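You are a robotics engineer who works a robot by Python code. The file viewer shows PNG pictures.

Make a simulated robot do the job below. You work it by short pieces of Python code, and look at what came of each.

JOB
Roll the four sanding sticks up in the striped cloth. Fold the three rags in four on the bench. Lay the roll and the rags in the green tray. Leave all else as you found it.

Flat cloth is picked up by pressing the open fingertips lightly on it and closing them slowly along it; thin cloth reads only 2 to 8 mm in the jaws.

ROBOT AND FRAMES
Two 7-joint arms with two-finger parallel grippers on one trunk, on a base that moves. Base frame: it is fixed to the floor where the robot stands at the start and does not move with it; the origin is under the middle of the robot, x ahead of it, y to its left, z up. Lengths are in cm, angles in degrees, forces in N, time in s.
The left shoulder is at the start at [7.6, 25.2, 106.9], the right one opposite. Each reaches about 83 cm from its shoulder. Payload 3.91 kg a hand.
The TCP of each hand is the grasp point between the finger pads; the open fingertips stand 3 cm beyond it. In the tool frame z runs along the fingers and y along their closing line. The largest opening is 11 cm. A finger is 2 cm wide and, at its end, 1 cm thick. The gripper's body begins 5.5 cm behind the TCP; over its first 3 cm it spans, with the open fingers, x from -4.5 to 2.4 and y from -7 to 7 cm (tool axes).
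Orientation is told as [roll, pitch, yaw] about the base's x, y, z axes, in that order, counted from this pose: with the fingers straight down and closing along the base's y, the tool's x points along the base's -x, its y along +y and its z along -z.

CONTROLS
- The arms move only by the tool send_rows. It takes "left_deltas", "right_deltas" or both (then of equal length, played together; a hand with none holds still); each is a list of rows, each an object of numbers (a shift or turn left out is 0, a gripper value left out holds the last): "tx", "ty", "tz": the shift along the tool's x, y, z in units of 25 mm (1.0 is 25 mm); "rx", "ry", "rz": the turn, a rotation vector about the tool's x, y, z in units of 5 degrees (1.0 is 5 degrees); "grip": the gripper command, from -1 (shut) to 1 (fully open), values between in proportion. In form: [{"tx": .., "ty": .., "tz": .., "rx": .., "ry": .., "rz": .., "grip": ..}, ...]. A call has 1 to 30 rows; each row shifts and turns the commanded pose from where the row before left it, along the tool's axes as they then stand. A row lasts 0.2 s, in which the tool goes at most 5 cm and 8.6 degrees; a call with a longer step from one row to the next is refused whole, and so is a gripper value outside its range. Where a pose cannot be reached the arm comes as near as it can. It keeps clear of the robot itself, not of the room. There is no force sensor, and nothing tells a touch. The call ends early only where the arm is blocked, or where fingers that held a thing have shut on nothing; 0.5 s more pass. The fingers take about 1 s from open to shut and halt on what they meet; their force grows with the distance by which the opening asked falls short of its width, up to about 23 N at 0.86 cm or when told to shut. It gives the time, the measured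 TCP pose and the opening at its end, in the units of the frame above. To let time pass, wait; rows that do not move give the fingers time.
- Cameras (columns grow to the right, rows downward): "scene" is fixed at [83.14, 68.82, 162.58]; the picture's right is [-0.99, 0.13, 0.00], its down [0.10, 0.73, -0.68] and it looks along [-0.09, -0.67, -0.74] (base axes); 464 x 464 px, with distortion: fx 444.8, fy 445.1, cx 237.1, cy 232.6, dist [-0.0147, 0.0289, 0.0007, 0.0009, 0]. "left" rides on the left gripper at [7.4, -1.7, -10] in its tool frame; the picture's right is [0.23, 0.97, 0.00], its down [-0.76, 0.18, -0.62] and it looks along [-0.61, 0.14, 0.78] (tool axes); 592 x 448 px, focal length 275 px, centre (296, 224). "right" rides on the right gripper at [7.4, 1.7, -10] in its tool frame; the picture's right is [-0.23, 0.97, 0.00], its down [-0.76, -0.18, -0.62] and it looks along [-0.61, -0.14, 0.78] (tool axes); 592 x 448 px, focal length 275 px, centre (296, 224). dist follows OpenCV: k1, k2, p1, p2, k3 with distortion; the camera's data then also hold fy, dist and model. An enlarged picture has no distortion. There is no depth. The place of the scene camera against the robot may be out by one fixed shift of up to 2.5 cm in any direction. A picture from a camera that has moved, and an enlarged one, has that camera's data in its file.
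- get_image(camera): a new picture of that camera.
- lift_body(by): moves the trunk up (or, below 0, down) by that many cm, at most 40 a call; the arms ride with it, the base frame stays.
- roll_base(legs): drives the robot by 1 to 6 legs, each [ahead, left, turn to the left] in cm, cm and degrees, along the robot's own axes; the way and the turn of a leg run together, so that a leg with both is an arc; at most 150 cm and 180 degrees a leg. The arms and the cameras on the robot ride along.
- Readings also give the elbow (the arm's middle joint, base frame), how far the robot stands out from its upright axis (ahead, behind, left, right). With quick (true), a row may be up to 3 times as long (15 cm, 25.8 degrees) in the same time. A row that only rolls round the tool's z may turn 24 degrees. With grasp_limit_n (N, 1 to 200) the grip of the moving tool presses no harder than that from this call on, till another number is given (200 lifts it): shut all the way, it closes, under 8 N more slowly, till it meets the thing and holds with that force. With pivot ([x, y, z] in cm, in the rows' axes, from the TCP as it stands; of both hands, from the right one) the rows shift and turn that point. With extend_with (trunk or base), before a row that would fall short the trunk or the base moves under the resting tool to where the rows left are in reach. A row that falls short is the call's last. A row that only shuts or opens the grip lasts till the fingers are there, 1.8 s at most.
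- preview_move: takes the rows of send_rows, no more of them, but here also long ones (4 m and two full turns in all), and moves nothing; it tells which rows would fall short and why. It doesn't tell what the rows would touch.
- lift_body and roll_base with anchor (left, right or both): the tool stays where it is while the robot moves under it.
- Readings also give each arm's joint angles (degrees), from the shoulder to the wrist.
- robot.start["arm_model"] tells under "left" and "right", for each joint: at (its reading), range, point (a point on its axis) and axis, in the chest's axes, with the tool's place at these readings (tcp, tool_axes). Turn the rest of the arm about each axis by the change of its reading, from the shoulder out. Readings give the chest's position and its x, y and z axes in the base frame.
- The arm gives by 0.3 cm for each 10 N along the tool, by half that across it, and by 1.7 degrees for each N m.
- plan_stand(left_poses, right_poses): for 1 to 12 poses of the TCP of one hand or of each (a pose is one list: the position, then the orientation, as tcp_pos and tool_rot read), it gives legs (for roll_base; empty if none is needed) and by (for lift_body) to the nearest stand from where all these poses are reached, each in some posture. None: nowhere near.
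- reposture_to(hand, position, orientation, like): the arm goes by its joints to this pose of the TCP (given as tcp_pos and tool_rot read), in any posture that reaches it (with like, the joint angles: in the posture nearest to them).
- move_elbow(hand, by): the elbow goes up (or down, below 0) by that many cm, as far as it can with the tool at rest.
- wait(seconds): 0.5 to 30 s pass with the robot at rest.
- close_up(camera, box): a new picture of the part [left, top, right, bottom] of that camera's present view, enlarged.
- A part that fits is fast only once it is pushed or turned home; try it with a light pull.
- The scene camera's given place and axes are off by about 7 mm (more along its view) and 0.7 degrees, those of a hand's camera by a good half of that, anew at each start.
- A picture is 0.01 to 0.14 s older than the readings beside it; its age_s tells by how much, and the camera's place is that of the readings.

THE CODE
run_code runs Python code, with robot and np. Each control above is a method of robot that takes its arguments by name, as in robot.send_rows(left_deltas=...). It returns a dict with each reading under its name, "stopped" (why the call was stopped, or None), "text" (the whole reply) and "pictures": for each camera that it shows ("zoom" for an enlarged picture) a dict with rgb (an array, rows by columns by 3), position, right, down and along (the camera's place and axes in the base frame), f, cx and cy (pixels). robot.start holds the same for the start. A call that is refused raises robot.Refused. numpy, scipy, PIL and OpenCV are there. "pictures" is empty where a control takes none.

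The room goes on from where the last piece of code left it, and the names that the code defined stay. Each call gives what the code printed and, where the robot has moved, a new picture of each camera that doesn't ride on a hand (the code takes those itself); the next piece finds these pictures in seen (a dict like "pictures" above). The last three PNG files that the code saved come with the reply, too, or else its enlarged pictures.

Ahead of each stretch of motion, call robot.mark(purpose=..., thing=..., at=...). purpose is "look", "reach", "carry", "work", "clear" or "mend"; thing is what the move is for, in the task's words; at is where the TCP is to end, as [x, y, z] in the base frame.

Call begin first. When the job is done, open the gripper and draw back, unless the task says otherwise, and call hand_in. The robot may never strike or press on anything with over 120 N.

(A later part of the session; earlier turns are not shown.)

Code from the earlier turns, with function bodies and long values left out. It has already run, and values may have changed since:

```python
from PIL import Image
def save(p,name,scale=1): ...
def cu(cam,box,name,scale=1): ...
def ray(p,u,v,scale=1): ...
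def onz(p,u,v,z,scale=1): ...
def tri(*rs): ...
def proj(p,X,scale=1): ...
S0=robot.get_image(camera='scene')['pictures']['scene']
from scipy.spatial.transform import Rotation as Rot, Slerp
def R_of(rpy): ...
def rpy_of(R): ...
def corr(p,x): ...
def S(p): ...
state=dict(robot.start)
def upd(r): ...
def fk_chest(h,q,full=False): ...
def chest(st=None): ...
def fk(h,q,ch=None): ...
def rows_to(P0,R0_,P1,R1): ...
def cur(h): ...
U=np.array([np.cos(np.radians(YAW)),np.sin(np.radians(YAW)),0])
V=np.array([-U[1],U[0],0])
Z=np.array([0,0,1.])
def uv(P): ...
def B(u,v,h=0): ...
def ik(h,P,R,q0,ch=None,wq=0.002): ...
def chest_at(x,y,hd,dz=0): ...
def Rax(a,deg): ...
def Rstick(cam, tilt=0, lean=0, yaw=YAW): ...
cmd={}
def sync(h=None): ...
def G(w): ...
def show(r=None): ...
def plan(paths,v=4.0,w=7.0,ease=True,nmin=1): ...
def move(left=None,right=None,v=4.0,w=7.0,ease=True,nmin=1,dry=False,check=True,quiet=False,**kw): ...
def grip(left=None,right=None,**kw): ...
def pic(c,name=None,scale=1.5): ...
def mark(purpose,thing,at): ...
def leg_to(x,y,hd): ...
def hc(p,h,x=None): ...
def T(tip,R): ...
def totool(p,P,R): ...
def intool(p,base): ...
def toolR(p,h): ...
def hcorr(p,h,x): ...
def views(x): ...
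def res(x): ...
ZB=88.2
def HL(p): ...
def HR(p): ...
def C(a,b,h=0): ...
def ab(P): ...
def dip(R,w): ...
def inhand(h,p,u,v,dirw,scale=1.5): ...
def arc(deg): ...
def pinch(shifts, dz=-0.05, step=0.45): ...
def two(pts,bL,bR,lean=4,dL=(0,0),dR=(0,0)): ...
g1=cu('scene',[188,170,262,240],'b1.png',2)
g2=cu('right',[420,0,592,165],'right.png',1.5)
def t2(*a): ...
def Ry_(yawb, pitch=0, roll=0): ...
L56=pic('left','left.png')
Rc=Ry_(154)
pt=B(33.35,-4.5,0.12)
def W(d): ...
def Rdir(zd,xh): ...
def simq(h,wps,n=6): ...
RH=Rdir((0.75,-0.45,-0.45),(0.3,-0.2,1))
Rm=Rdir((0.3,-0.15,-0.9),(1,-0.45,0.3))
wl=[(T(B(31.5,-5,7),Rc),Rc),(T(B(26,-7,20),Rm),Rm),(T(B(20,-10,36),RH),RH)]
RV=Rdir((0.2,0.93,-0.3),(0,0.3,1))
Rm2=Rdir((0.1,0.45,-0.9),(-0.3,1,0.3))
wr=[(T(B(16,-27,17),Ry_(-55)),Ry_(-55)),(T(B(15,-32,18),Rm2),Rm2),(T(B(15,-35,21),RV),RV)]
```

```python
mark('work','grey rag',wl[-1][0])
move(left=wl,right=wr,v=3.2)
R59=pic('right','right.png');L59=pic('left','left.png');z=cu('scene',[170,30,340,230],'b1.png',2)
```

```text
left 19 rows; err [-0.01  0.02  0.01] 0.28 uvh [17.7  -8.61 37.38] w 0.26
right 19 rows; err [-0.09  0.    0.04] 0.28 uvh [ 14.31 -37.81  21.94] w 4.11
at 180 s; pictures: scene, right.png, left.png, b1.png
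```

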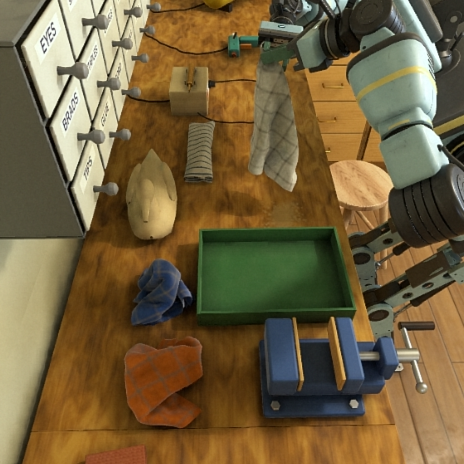

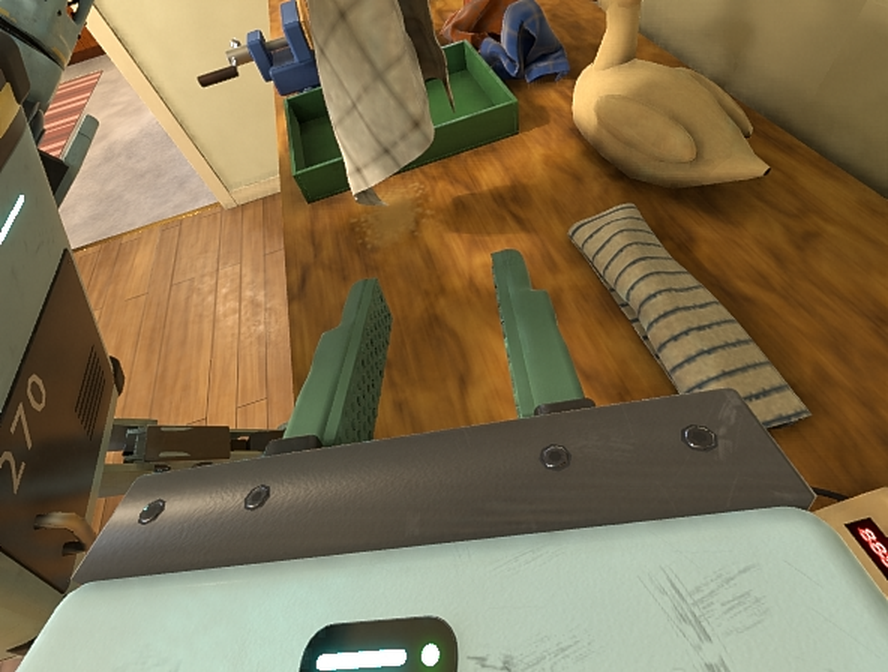

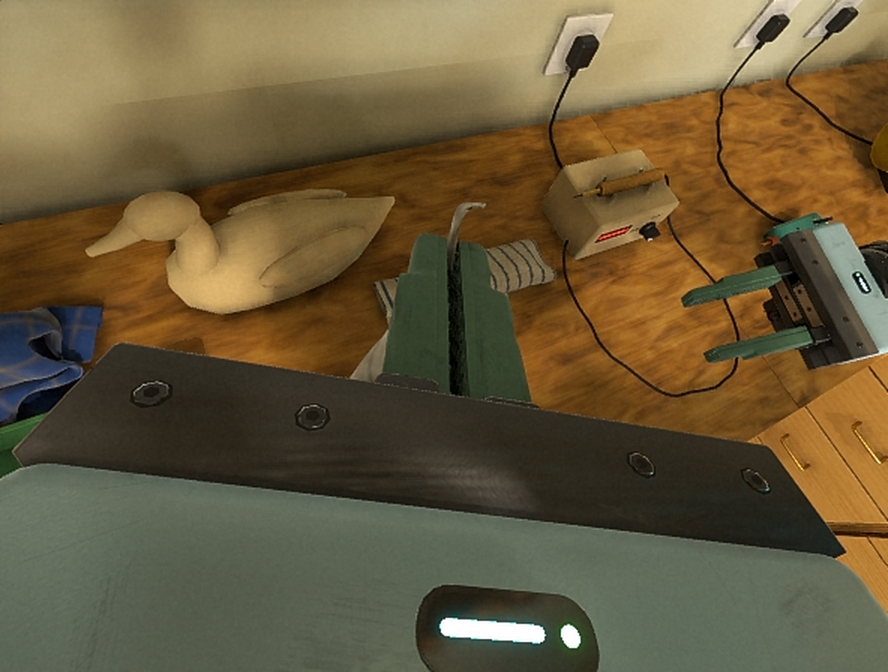

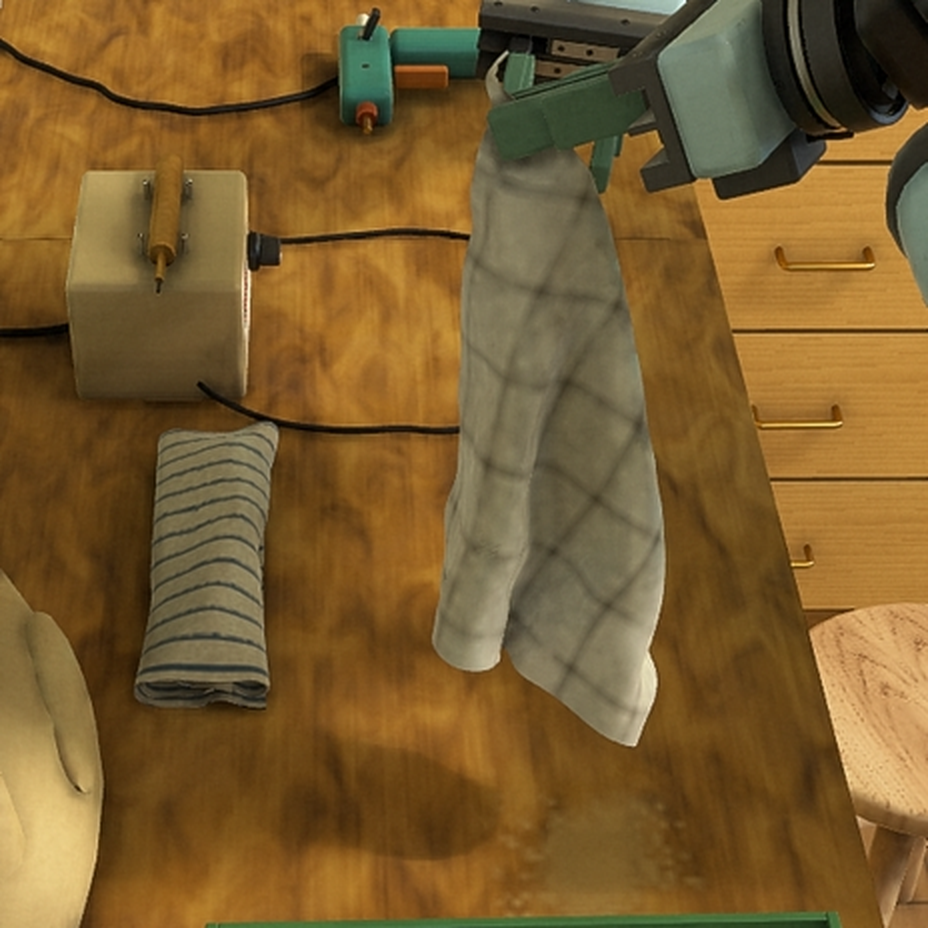

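```python
h1=cu('right',[170,0,350,150],'right.png',1.5);h2=cu('scene',[232,110,316,200],'b1.png',2)
```

```text
at 181 s; pictures: right.png, b1.png
```

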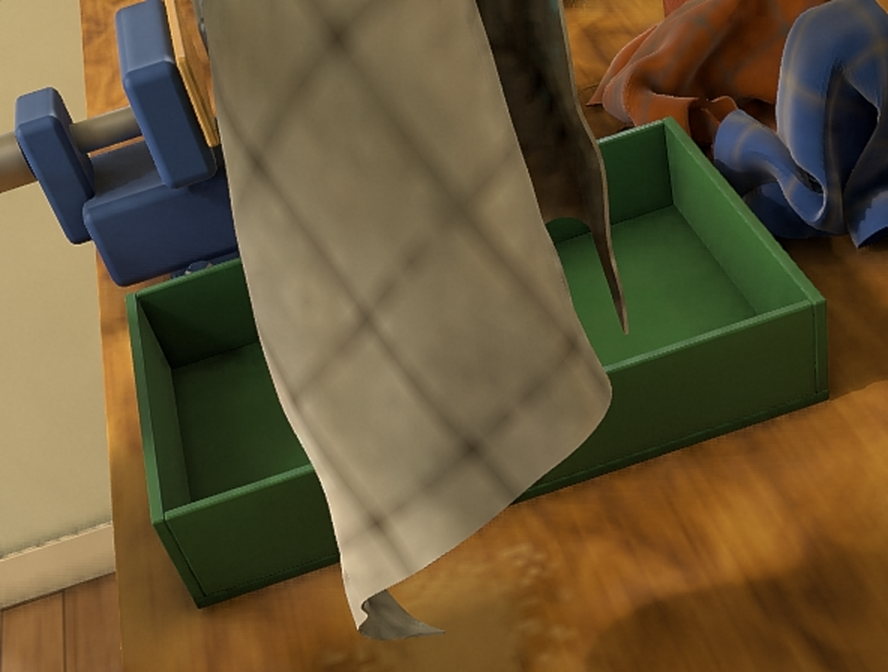

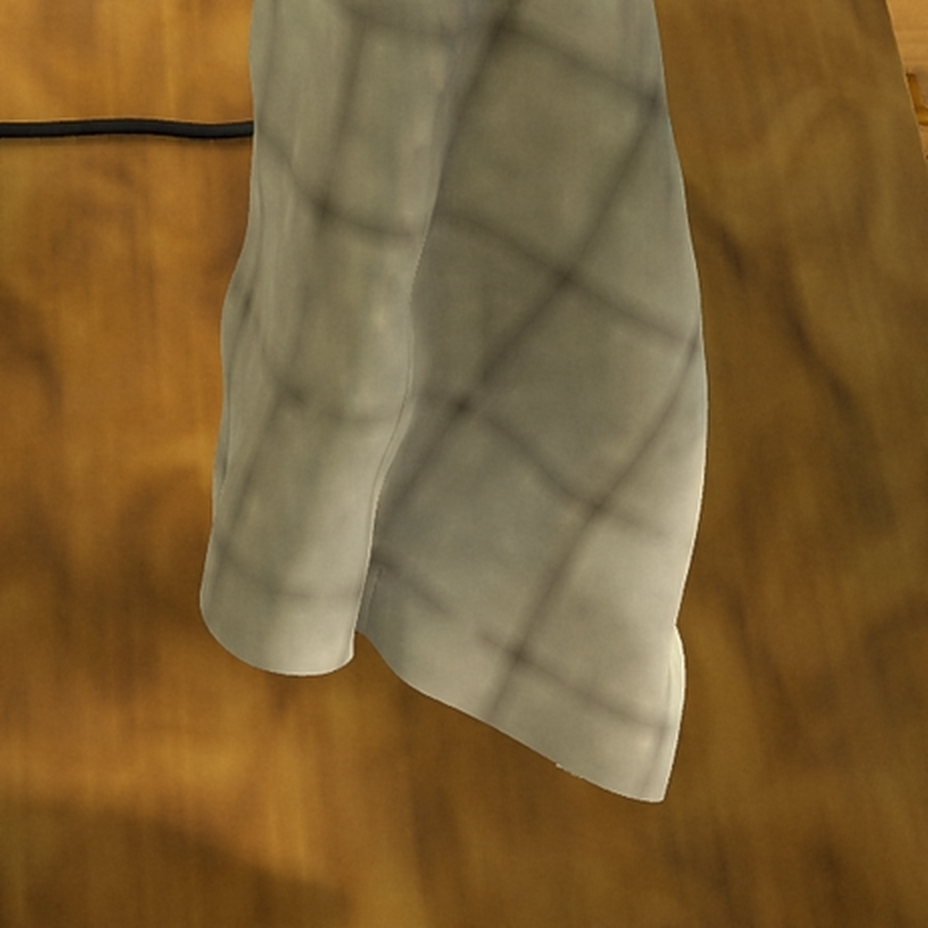

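```python
Pl,Rl_=cur('left');tipL=Pl+2.3*Rl_[:,2];print('pinch',uv(tipL),'cam',uv(HR(h1)['position']))
X,e=tri(ray(HR(h1),362,632,1.5),ray(S(h2),664,800,2));print('bottom',uv(X),e,np.linalg.norm(X-tipL))
X,e=tri(ray(HR(h1),444,632,1.5),ray(S(h2),556,766,2));print('bottom tip',uv(X),e,np.linalg.norm(X-tipL))
for nm,(u,v) in dict(c=(627,334),e1=(603,165),e2=(560,0),other=(611,395)).items():
    o,d=ray(HR(h1),u,v,1.5)
    print(nm,[(uv(o+d*t).round(1).tolist(),round(float(np.linalg.norm(o+d*t-tipL)),1),proj(S(h2),o+d*t,2).round().tolist()) for t in(32,35,38,41,44)])
```

```text
pinch [19.45 -9.67 36.33] cam [ 14.48 -45.19  32.52]
bottom [11.18 -7.59  5.11] [0.4, 0.4] 32.36224959954458
bottom tip [13.76 -8.81  5.05] [0.18, 0.18] 31.806265729150855
c [([19.9, -17.3, 17.7], 20.1, [301.0, 83.0]), ([20.4, -14.7, 16.4], 20.6, [282.0, 204.0]), ([20.9, -12.1, 15.0], 21.5, [263.0, 327.0]), ([21.5, -9.5, 13.6], 22.8, [243.0, 452.0]), ([22.0, -6.9, 12.2], 24.4, [223.0, 579.0])]
e1 [([20.2, -16.0, 20.7], 16.9, [298.0, -1.0]), ([20.7, -13.3, 19.6], 17.2, [278.0, 116.0]), ([21.3, -10.5, 18.5], 18.0, [257.0, 235.0]), ([21.8, -7.8, 17.4], 19.2, [237.0, 357.0]), ([22.4, -5.1, 16.3], 20.8, [215.0, 482.0])]
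e2 [([20.0, -15.0, 23.4], 14.0, [315.0, -87.0]), ([20.5, -12.2, 22.5], 14.1, [296.0, 23.0]), ([21.1, -9.4, 21.7], 14.7, [277.0, 137.0]), ([21.6, -6.5, 20.8], 16.0, [257.0, 255.0]), ([22.1, -3.7, 20.0], 17.6, [237.0, 375.0])]
other [([19.2, -17.8, 16.7], 21.2, [328.0, 110.0]), ([19.7, -15.2, 15.2], 21.8, [312.0, 233.0]), ([20.1, -12.6, 13.8], 22.8, [295.0, 358.0]), ([20.6, -10.1, 12.3], 24.1, [279.0, 483.0]), ([21.0, -7.5, 10.8], 25.7, [262.0, 611.0])]
at 181 s; pictures: none, as the robot has not moved
```

```python
RV2=Rdir((0.17,0.95,-0.25),(0,0.3,1))
g_=B(21.7,-7.8,14.3)
mark('reach','grey rag',T(g_,RV2))
move(right=[(T(g_-9*RV2[:,2],RV2),RV2,2.8)],v=3.2)
R60=pic('right','right.png');h3=cu('right',[200,30,400,230],'b1.png',1.5)
```

```text
right 9 rows; err [-0.1   0.01  0.1 ] 0.32 uvh [ 19.55 -19.24  17.41] w 2.89
at 184 s; pictures: scene, right.png, b1.png
```

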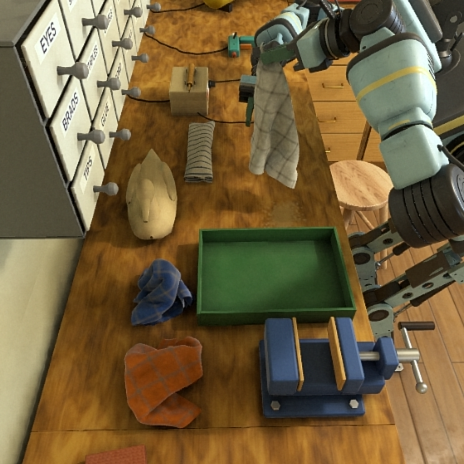

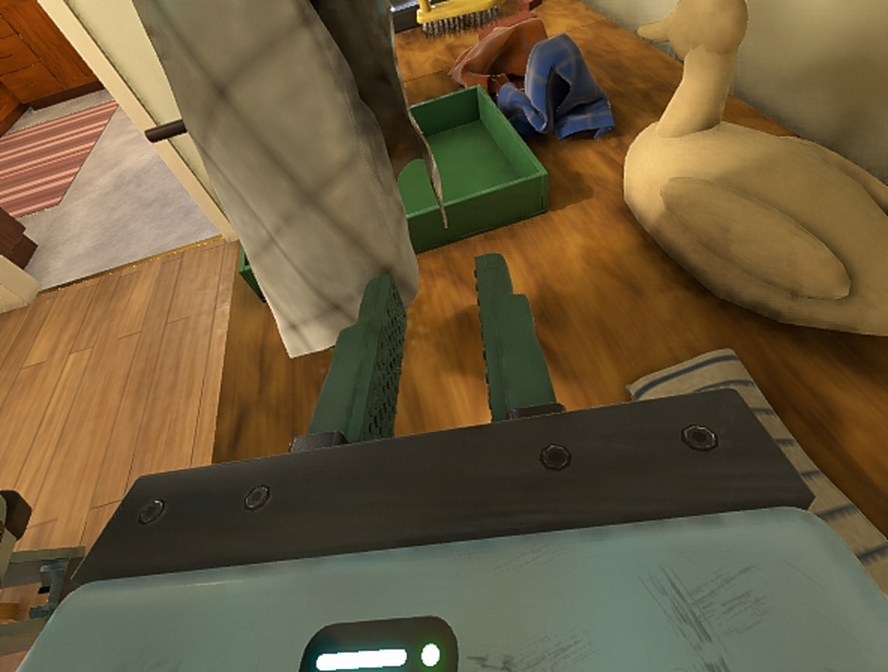

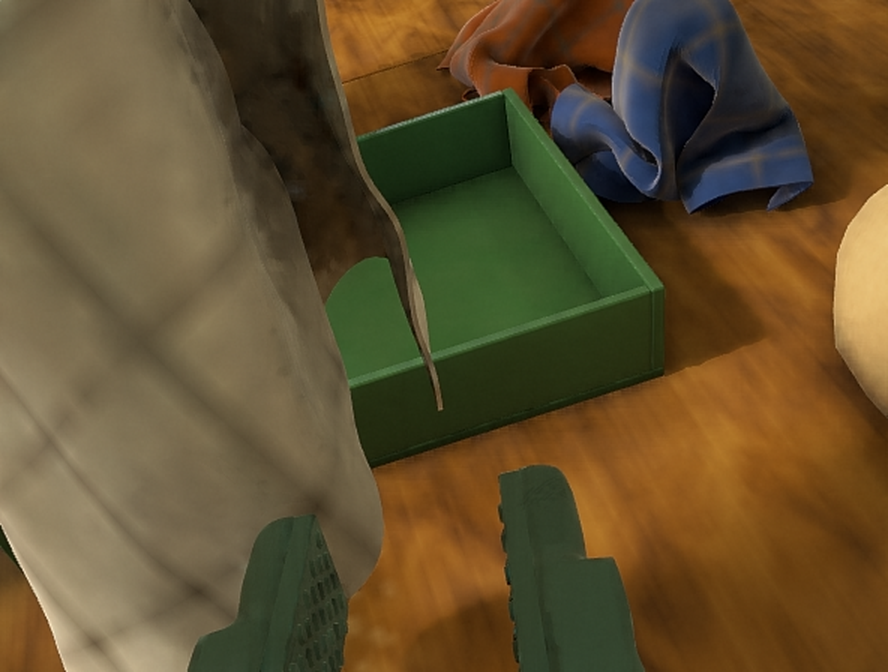

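```python
X,e=tri(ray(HR(h1),627,334,1.5),ray(HR(h3),441,409,1.5));print(uv(X),e,np.linalg.norm(X-tipL))
X2,e=tri(ray(HR(h1),603,165,1.5),ray(HR(h3),399,222,1.5));print(uv(X2),e)
X3,e=tri(ray(HR(h1),611,395,1.5),ray(HR(h3),383,545,1.5));print(uv(X3),e)
R61=pic('right');h4=cu('right',[200,30,400,230],'b1.png',1.5);h5=cu('scene',[232,110,316,200],'left.png',2);print(state['time_s'])
o,d=ray(HR(h3),441,409,1.5);print([(uv(o+d*t).round(1).tolist(),round(float(np.linalg.norm(o+d*t-tipL)),1)) for t in(18,20,22,24)])
```

```text
[21.66 -8.65 13.12] [0.05, 0.05] 23.34068613317003
[21.83 -7.55 17.3 ] [0.05, 0.05]
[ 19.65 -14.7   15.06] [0.15, 0.15]
183.5
[([21.3, -13.0, 16.5], 20.2), ([21.4, -11.4, 15.3], 21.2), ([21.6, -9.9, 14.0], 22.4), ([21.7, -8.3, 12.8], 23.7)]
at 184 s; pictures: b1.png, left.png
```

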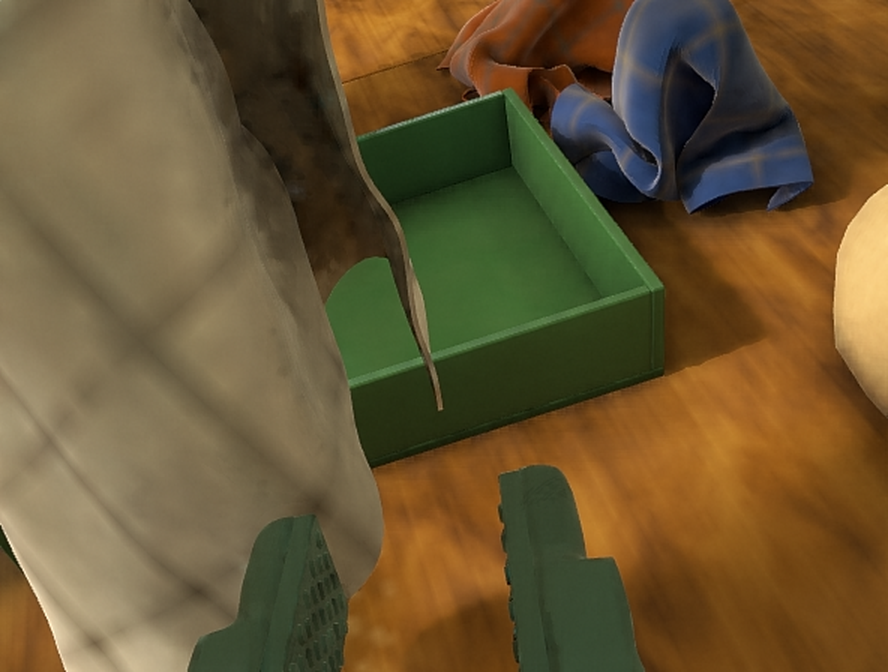

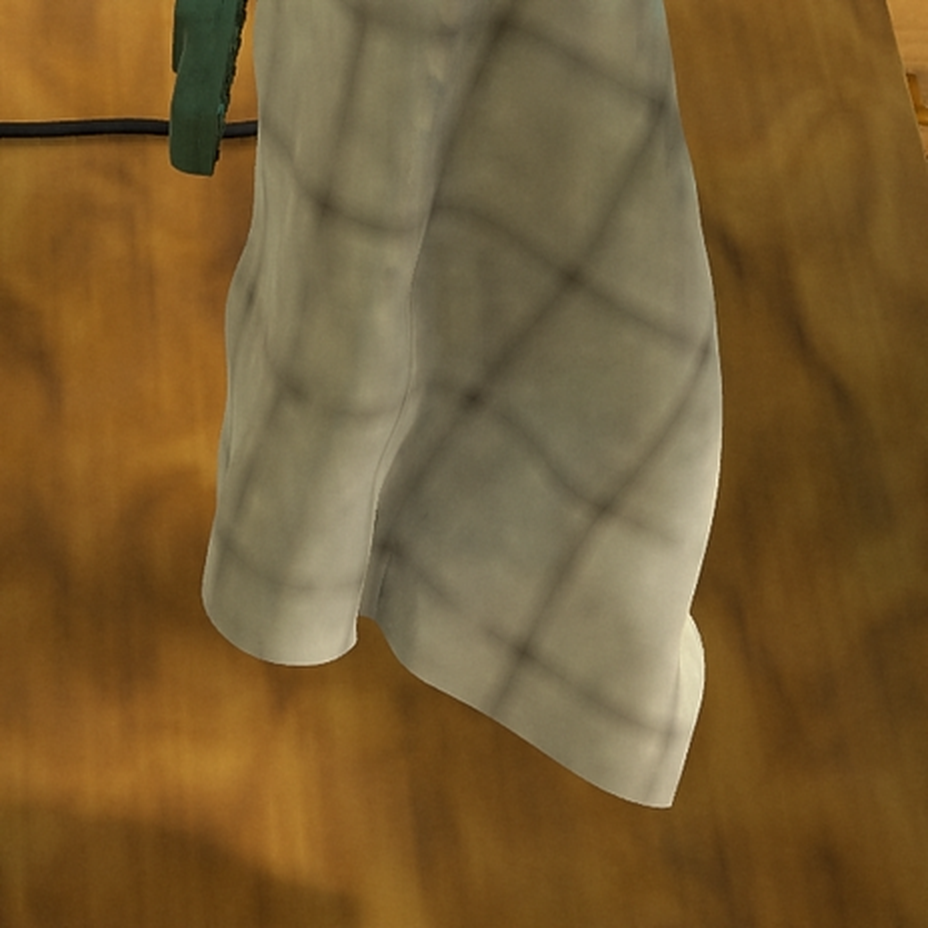

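```python
RV3=Rdir((-0.06,0.96,-0.25),(0,0.3,1))
g_=B(21.7,-6.3,14.1)
move(right=[(T(g_-7*RV3[:,2]+0.3*U,RV3),RV3,2.4),(T(g_,RV3),RV3)],v=1.3,w=4)
R62=pic('right','right.png');h3=cu('right',[200,60,400,260],'b1.png',1.5)
```

```text
right 11 rows; err [-0.04 -0.07  0.07] 0.12 uvh [21.85 -9.27 14.92] w 2.29
at 187 s; pictures: scene, right.png, b1.png
```

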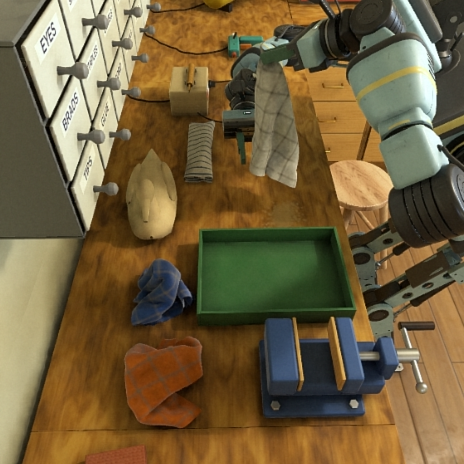

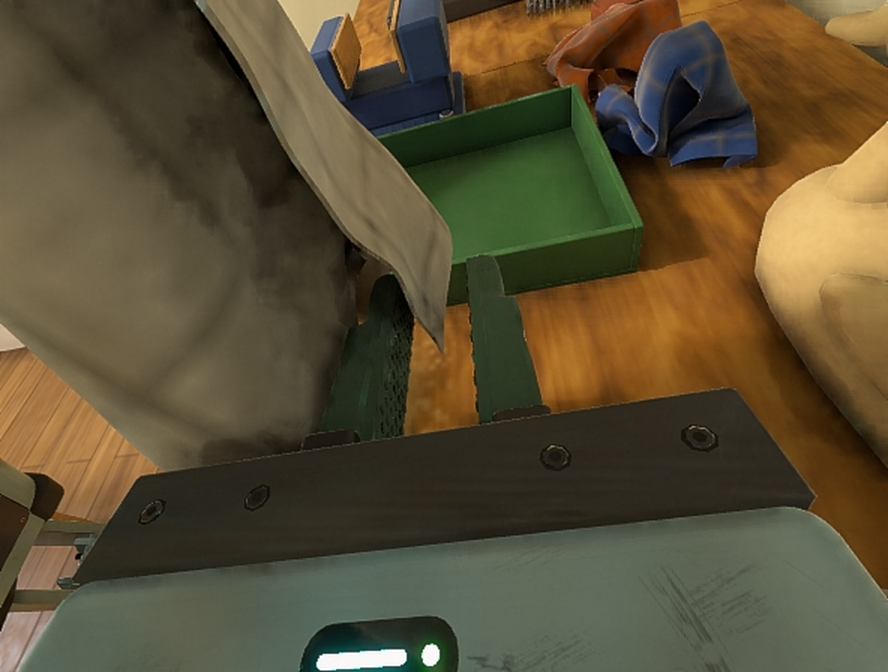

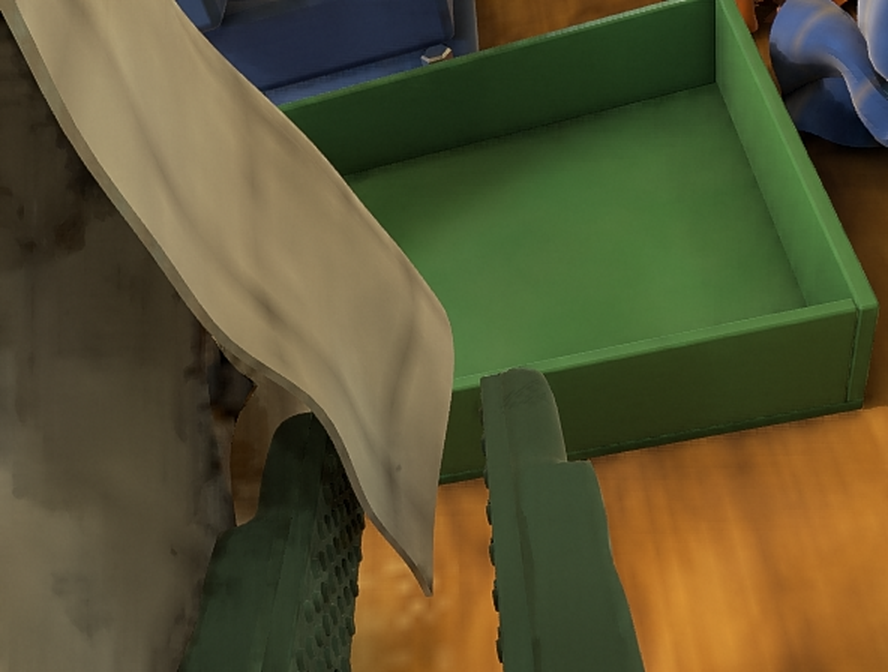

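```python
def tool_on_y0(h,p,u,v,scale=1.5,y=0):
    P,R=cur(h);o,d=ray((HL if h=='left' else HR)(p),u,v,scale);o=R.T@(o-P);d=R.T@d;return o+d*(y-o[1])/d[1]
P,R=cur('right');print('corner in tool (old est)',R.T@(X-P), proj(HR(R62),X,1.5))
grip(right=0)
R63=pic('right','right.png')
```

```text
corner in tool (old est) [-1.59 -0.12  1.06] [443.51 356.47]
grip 0.26 0.18 None
at 188 s; pictures: scene, right.png
```

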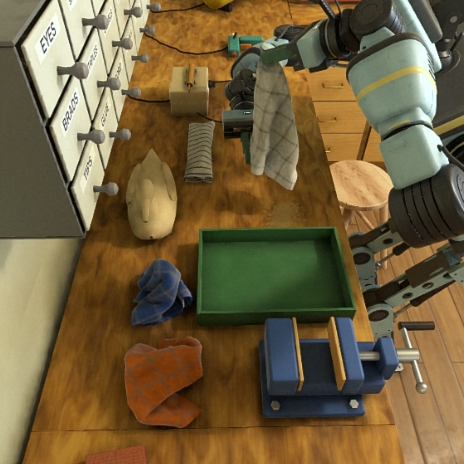

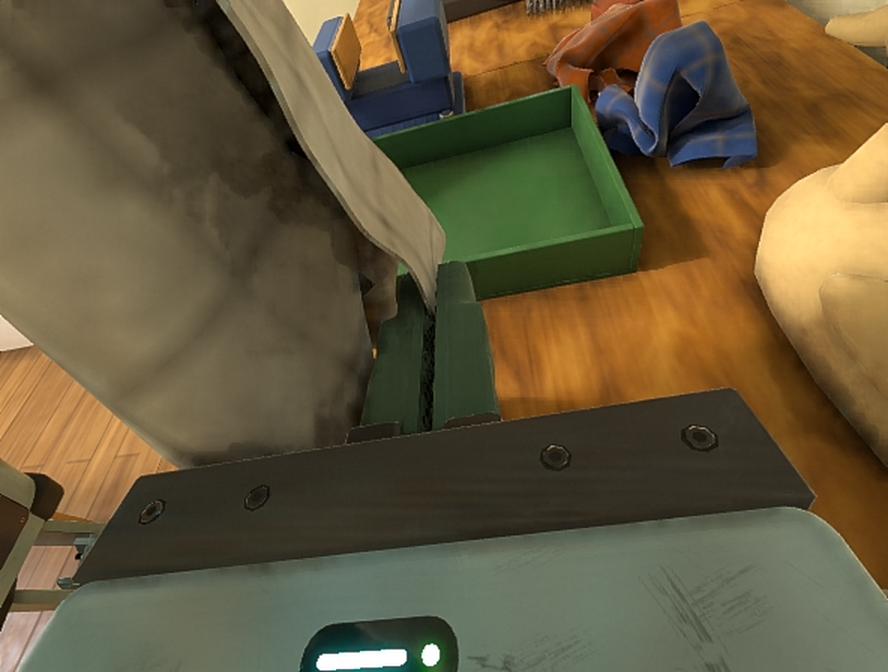

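```python
def Tp(p,R,d=2.2): return np.array(p,float)-d*R[:,2]   # TCP from pinch point
def slerp(Ra,Rb,t): return Slerp([0,1],Rot.from_matrix([Ra,Rb]))(t).as_matrix()
def pinchpt(h,d=2.2): P,R=cmd[h];return P+d*R[:,2]
def swing(cen,dist,RL,RR_,n=4,dirv=None):
    pl,pr=pinchpt('left'),pinchpt('right');c0=(pl+pr)/2;d0=(pl-pr);L0_=np.linalg.norm(d0);d0/=L0_;d1=V if dirv is None else dirv
    ang=np.arccos(d0@d1);wl=[];wr=[]
    for t in np.linspace(0,1,n+1)[1:]:
        d=(np.sin((1-t)*ang)*d0+np.sin(t*ang)*d1)/np.sin(ang);c=c0+(cen-c0)*t;L=L0_+(dist-L0_)*t-1.0*np.sin(np.pi*t)
        Rl=slerp(cmd['left'][1],RL,t);Rr=slerp(cmd['right'][1],RR_,t)
        wl.append((Tp(c+d*L/2,Rl),Rl));wr.append((Tp(c-d*L/2,Rr),Rr))
    return wl,wr
print(np.linalg.norm(pinchpt('left')-pinchpt('right')))
RLh=Rdir((0.55,-0.6,-0.58),(0.75,0.66,0.15));RRh=Rstick(1,22,18)
wl,wr=swing(B(22,-26.5,27.5),21.6,RLh,RRh)
simq('left',wl,2);simq('right',wr,2);move(left=wl,right=wr,dry=True)
```

```text
22.337745879788205
left [151.  42. -70. 114. -94.  73.  66.] 0.0 elb [-1. 27. 33.] wr [ 5.  0. 47.]
left [148.  42. -70. 113. -92.  72.  82.] 0.0 elb [ 0. 27. 32.] wr [ 6.  0. 46.]
left [144.  40. -71. 112. -92.  69.  99.] 0.0 elb [ 2. 26. 30.] wr [ 8. -1. 44.]
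left [139.  37. -72. 113. -95.  64. 118.] 0.0 elb [ 4. 25. 28.] wr [10. -3. 40.]
right [132.  37. -92. 101. -47.  39. -44.] 0.0 elb [  6. -61.  24.] wr [ 21. -35.  26.]
right [145.  45. -96. 104. -53.  51. -39.] 0.0 elb [  1. -65.  29.] wr [ 19. -40.  33.]
right [156.  48. -99. 103. -58.  66. -38.] 0.0 elb [ -2. -66.  32.] wr [ 17. -43.  40.]
right [ 166.   47. -100.   99.  -63.   80.  -39.] 0.0 elb [ -4. -66.  36.] wr [ 14. -44.  46.]
PREVIEW 13 rows: every row is in reach
at 189 s; pictures: scene
```

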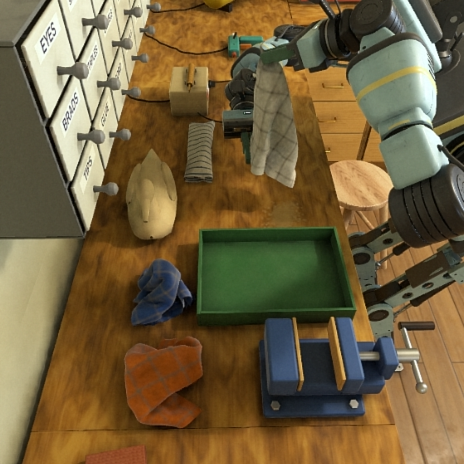

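```python
mark('work','grey rag',wr[-1][0])
move(left=wl,right=wr,v=2.6,w=6)
R64=pic('right','right.png');L64=pic('left','left.png');z=cu('scene',[180,20,350,210],'b1.png',2)
```

```text
left 16 rows; err [ 0.   -0.03  0.03] 0.16 uvh [ 20.79 -14.41  28.81] w 0.26
right 16 rows; err [-0.12 -0.02  0.02] 0.27 uvh [ 21.1  -38.02  29.46] w 0.18
at 194 s; pictures: scene, right.png, left.png, b1.png
```

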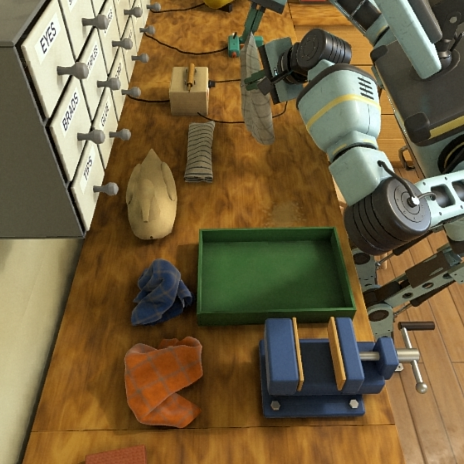

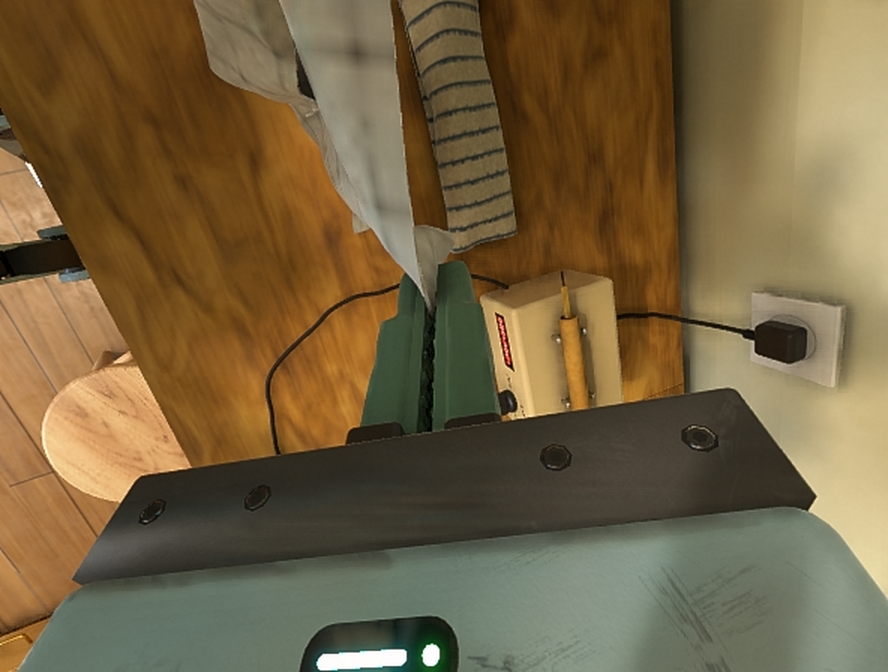

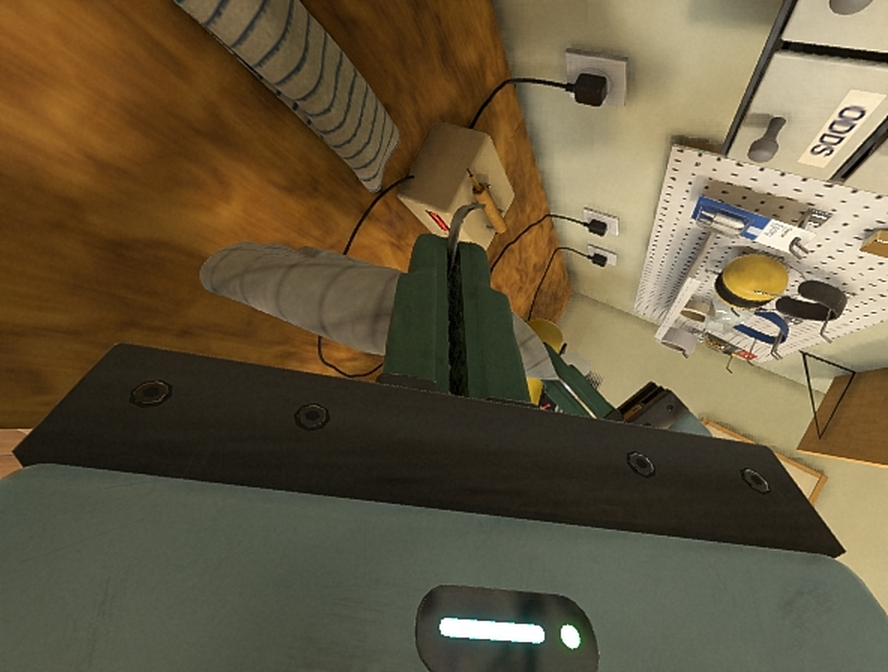

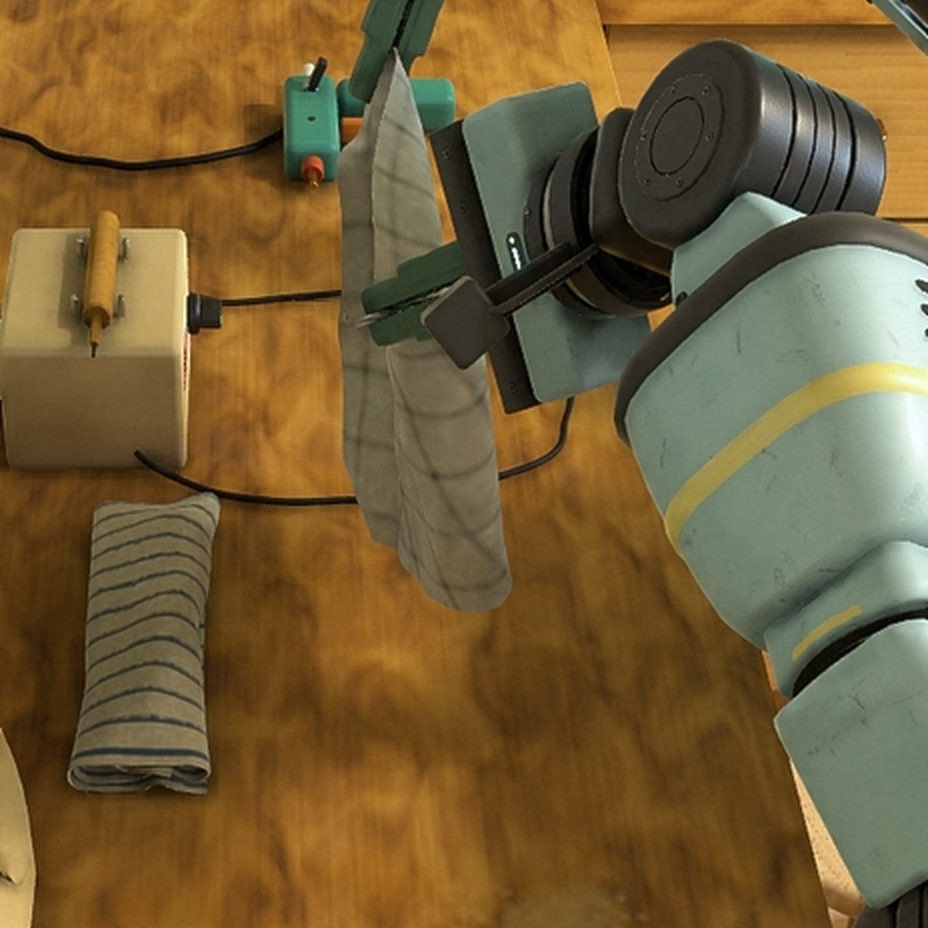

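```python
h1=cu('right',[110,0,330,200],'right.png',1.5);h2=cu('scene',[225,60,305,150],'b1.png',2);h3=cu('left',[110,120,330,280],'left.png',1.5)
```

```text
at 194 s; pictures: right.png, b1.png, left.png
```

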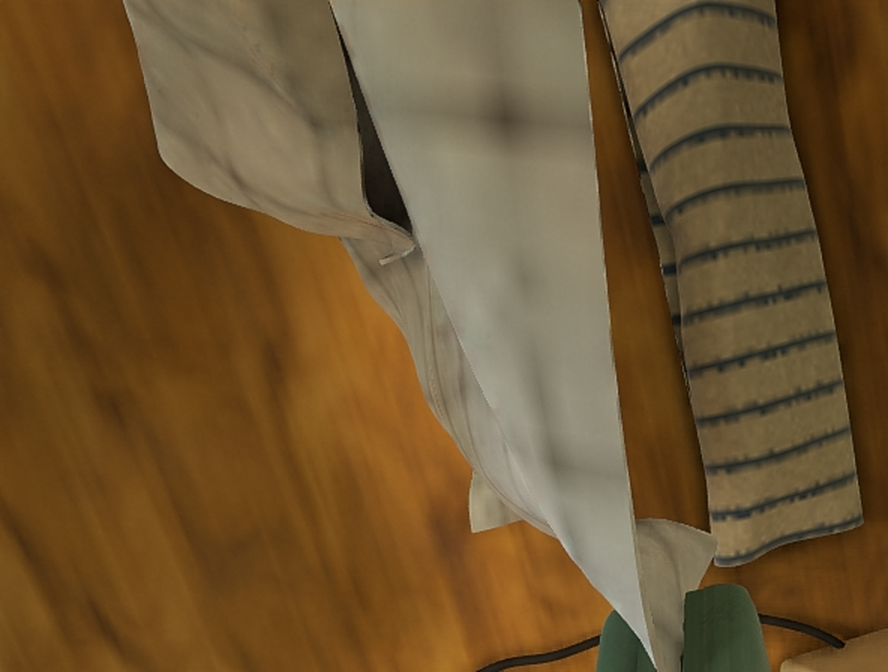

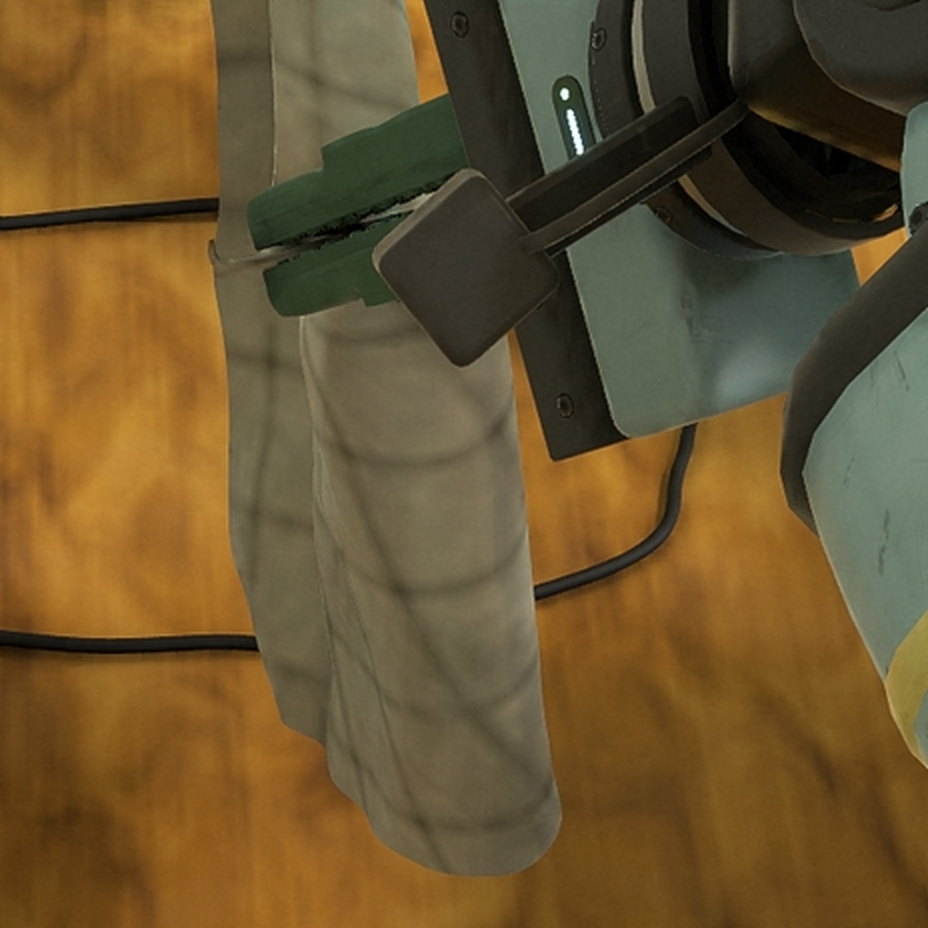

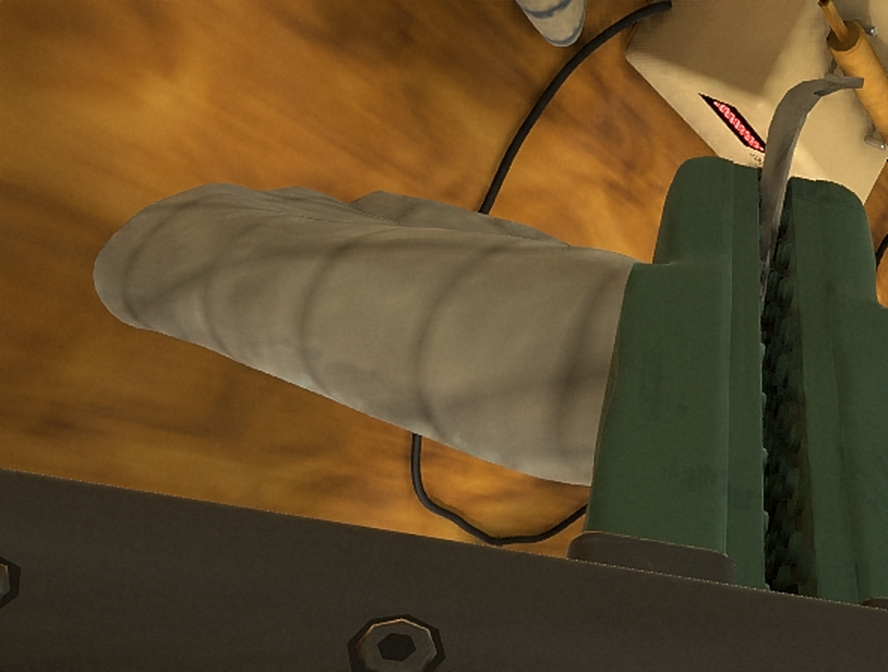

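```python
RL2=Rdir((0.1,-0.98,-0.1),(0.1,0,1))
pl=pinchpt('left')+0.4*V;Rmid=slerp(cmd['left'][1],RL2,0.5)
move(left=[(Tp(pl,Rmid),Rmid),(Tp(pl,RL2),RL2)],w=8)
R64=pic('right','right.png');L64=pic('left','left.png');z=cu('scene',[180,20,350,210],'b1.png',2)
```

```text
left 15 rows; err [ 0.02 -0.01 -0.02] 0.43 uvh [ 21.8  -13.13  27.7 ] w 0.26
at 198 s; pictures: scene, right.png, left.png, b1.png
```

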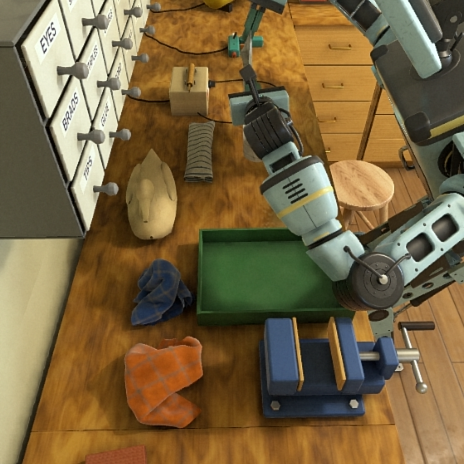

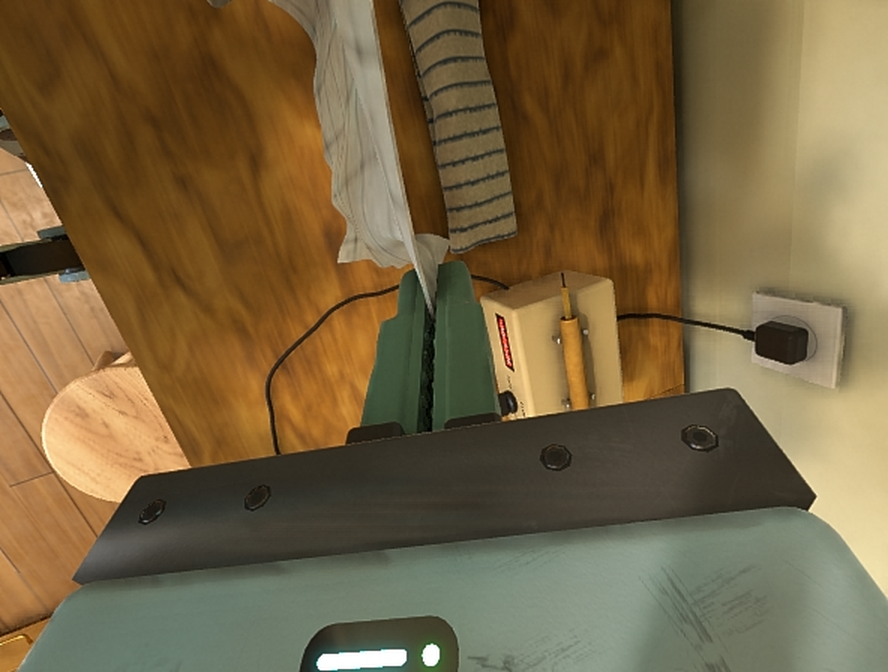

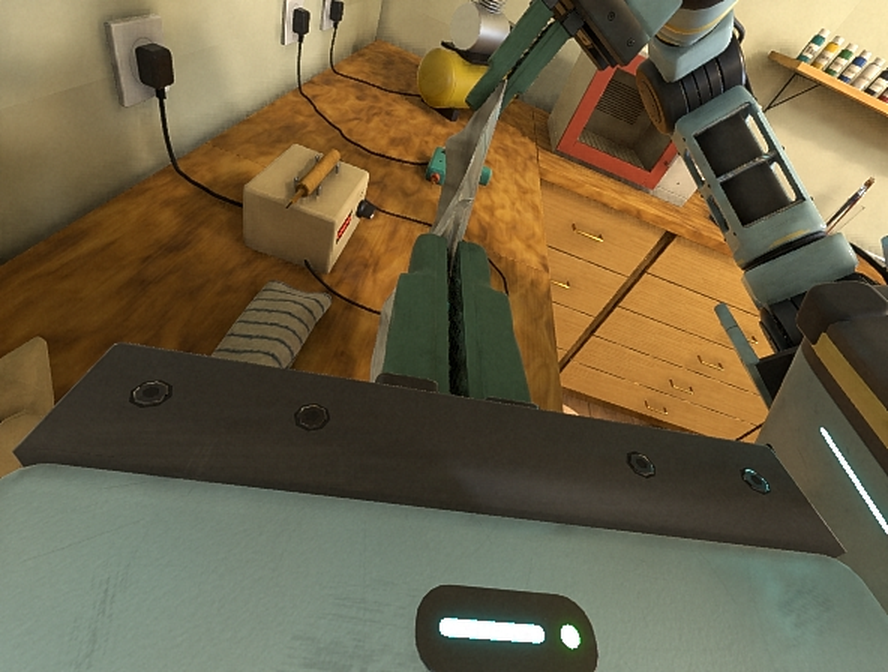

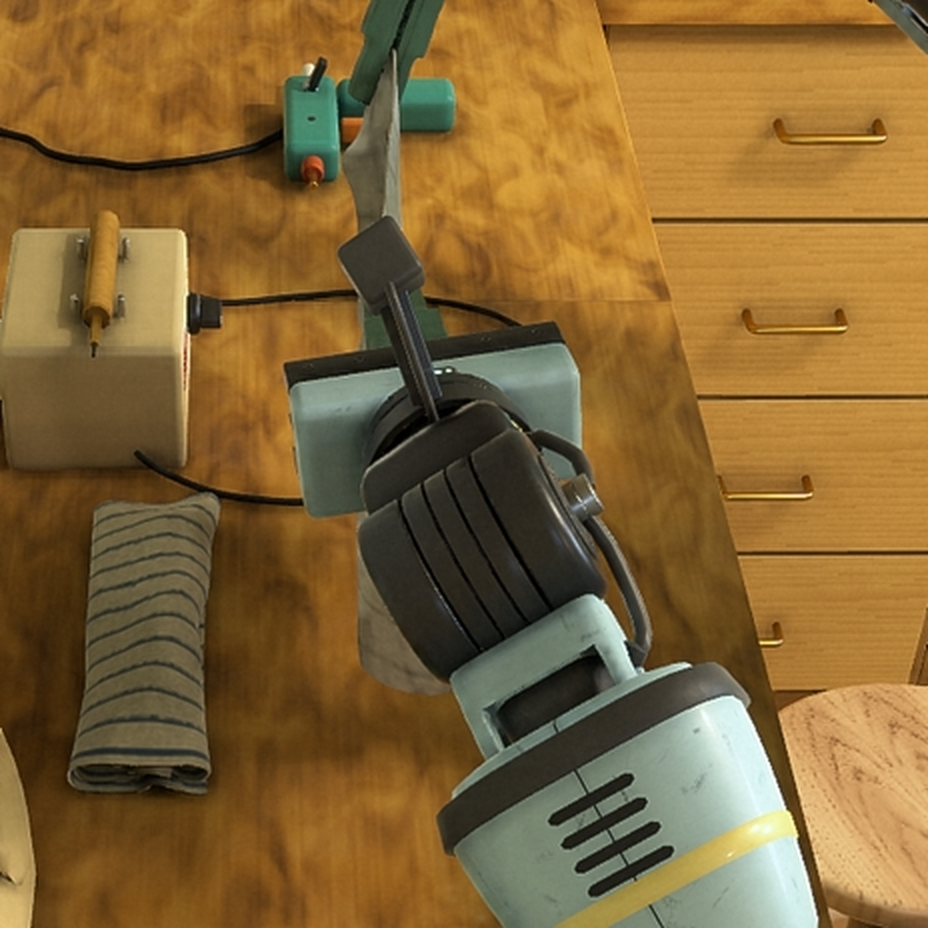

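```python
def both(pts,vL,vR):
    l=[];r=[]
    for u_,h_,RL,RR_ in pts:
        l.append((Tp(B(u_,vL,h_),RL),RL));r.append((Tp(B(u_,vR,h_),RR_),RR_))
    return dict(left=l,right=r)
RL3=Rdir((0.15,-0.97,-0.18),(0.3,0,1));RR3=Rstick(1,10,20)
m=both([(15,25.5,RL2,Rstick(1,15,20)),(15.5,22.5,RL2,RR3),(20,18,RL3,RR3),(25.5,14,RL3,RR3),(30,12.3,RL3,RR3)],-15.2,-37.4)
move(**m,v=2.2,w=6)
R65=pic('right','right.png');L65=pic('left','left.png');z=cu('scene',[180,70,330,210],'b1.png',2)
```

```text
STOPPED stopped in row 14 (left hand): the arm was blocked; the commanded pose is now the measured one
left uvh [ 25.19 -13.14  15.52] xyz [70.51, -15.95, 103.72] rot [57.4, 72.2, 151.3] w 0.26 q [98, 41, -58, 101, -58, 40, -30] elb [52. 26. 98.]
right uvh [ 24.95 -38.02  16.17] xyz [67.41, -40.64, 104.37] rot [10.8, 19.8, -92.7] w 0.18 q [135, 48, -83, 97, -74, 83, -39] elb [ 41. -66. 113.]
t 201.8 base [14.81, -14.99, -6.2] chest [20.51, -15.66, 108.19] stopped stopped in row 14 (left hand): the arm was blocked; the commanded pose is now the measured one
Traceback (most recent call last):
  File "code100", line 9, in <module>
    move(**m,v=2.2,w=6)
    ~~~~^^^^^^^^^^^^^^^
  File "code10", line 59, in move
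    print('STOPPED',r['stopped']);sync();show();raise RuntimeError('stopped')
                                                ^^^^^^^^^^^^^^^^^^^^^^^^^^^^^
RuntimeError: stopped
at 202 s; pictures: scene
```

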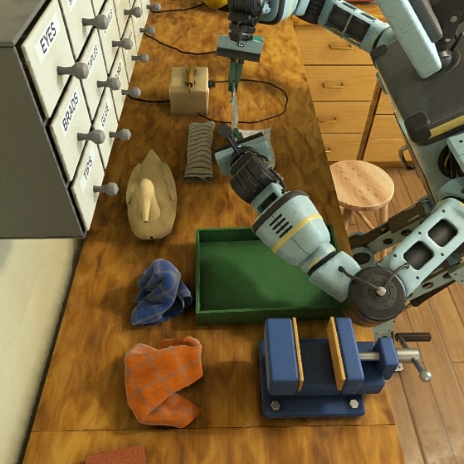

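```python
S2=pic('scene')
a=Image.fromarray(S0['rgb']).crop((180,200,464,440)).resize((852,720),Image.LANCZOS);b=Image.fromarray(S2['rgb']).crop((180,200,464,440)).resize((852,720),Image.LANCZOS)
Image.fromarray(np.hstack([np.array(a),np.array(b)])).save('scene.png')
R65=pic('right','right.png');z=cu('scene',[200,90,310,200],'b1.png',2)
```

```text
at 202 s; pictures: scene.png, right.png, b1.png
```

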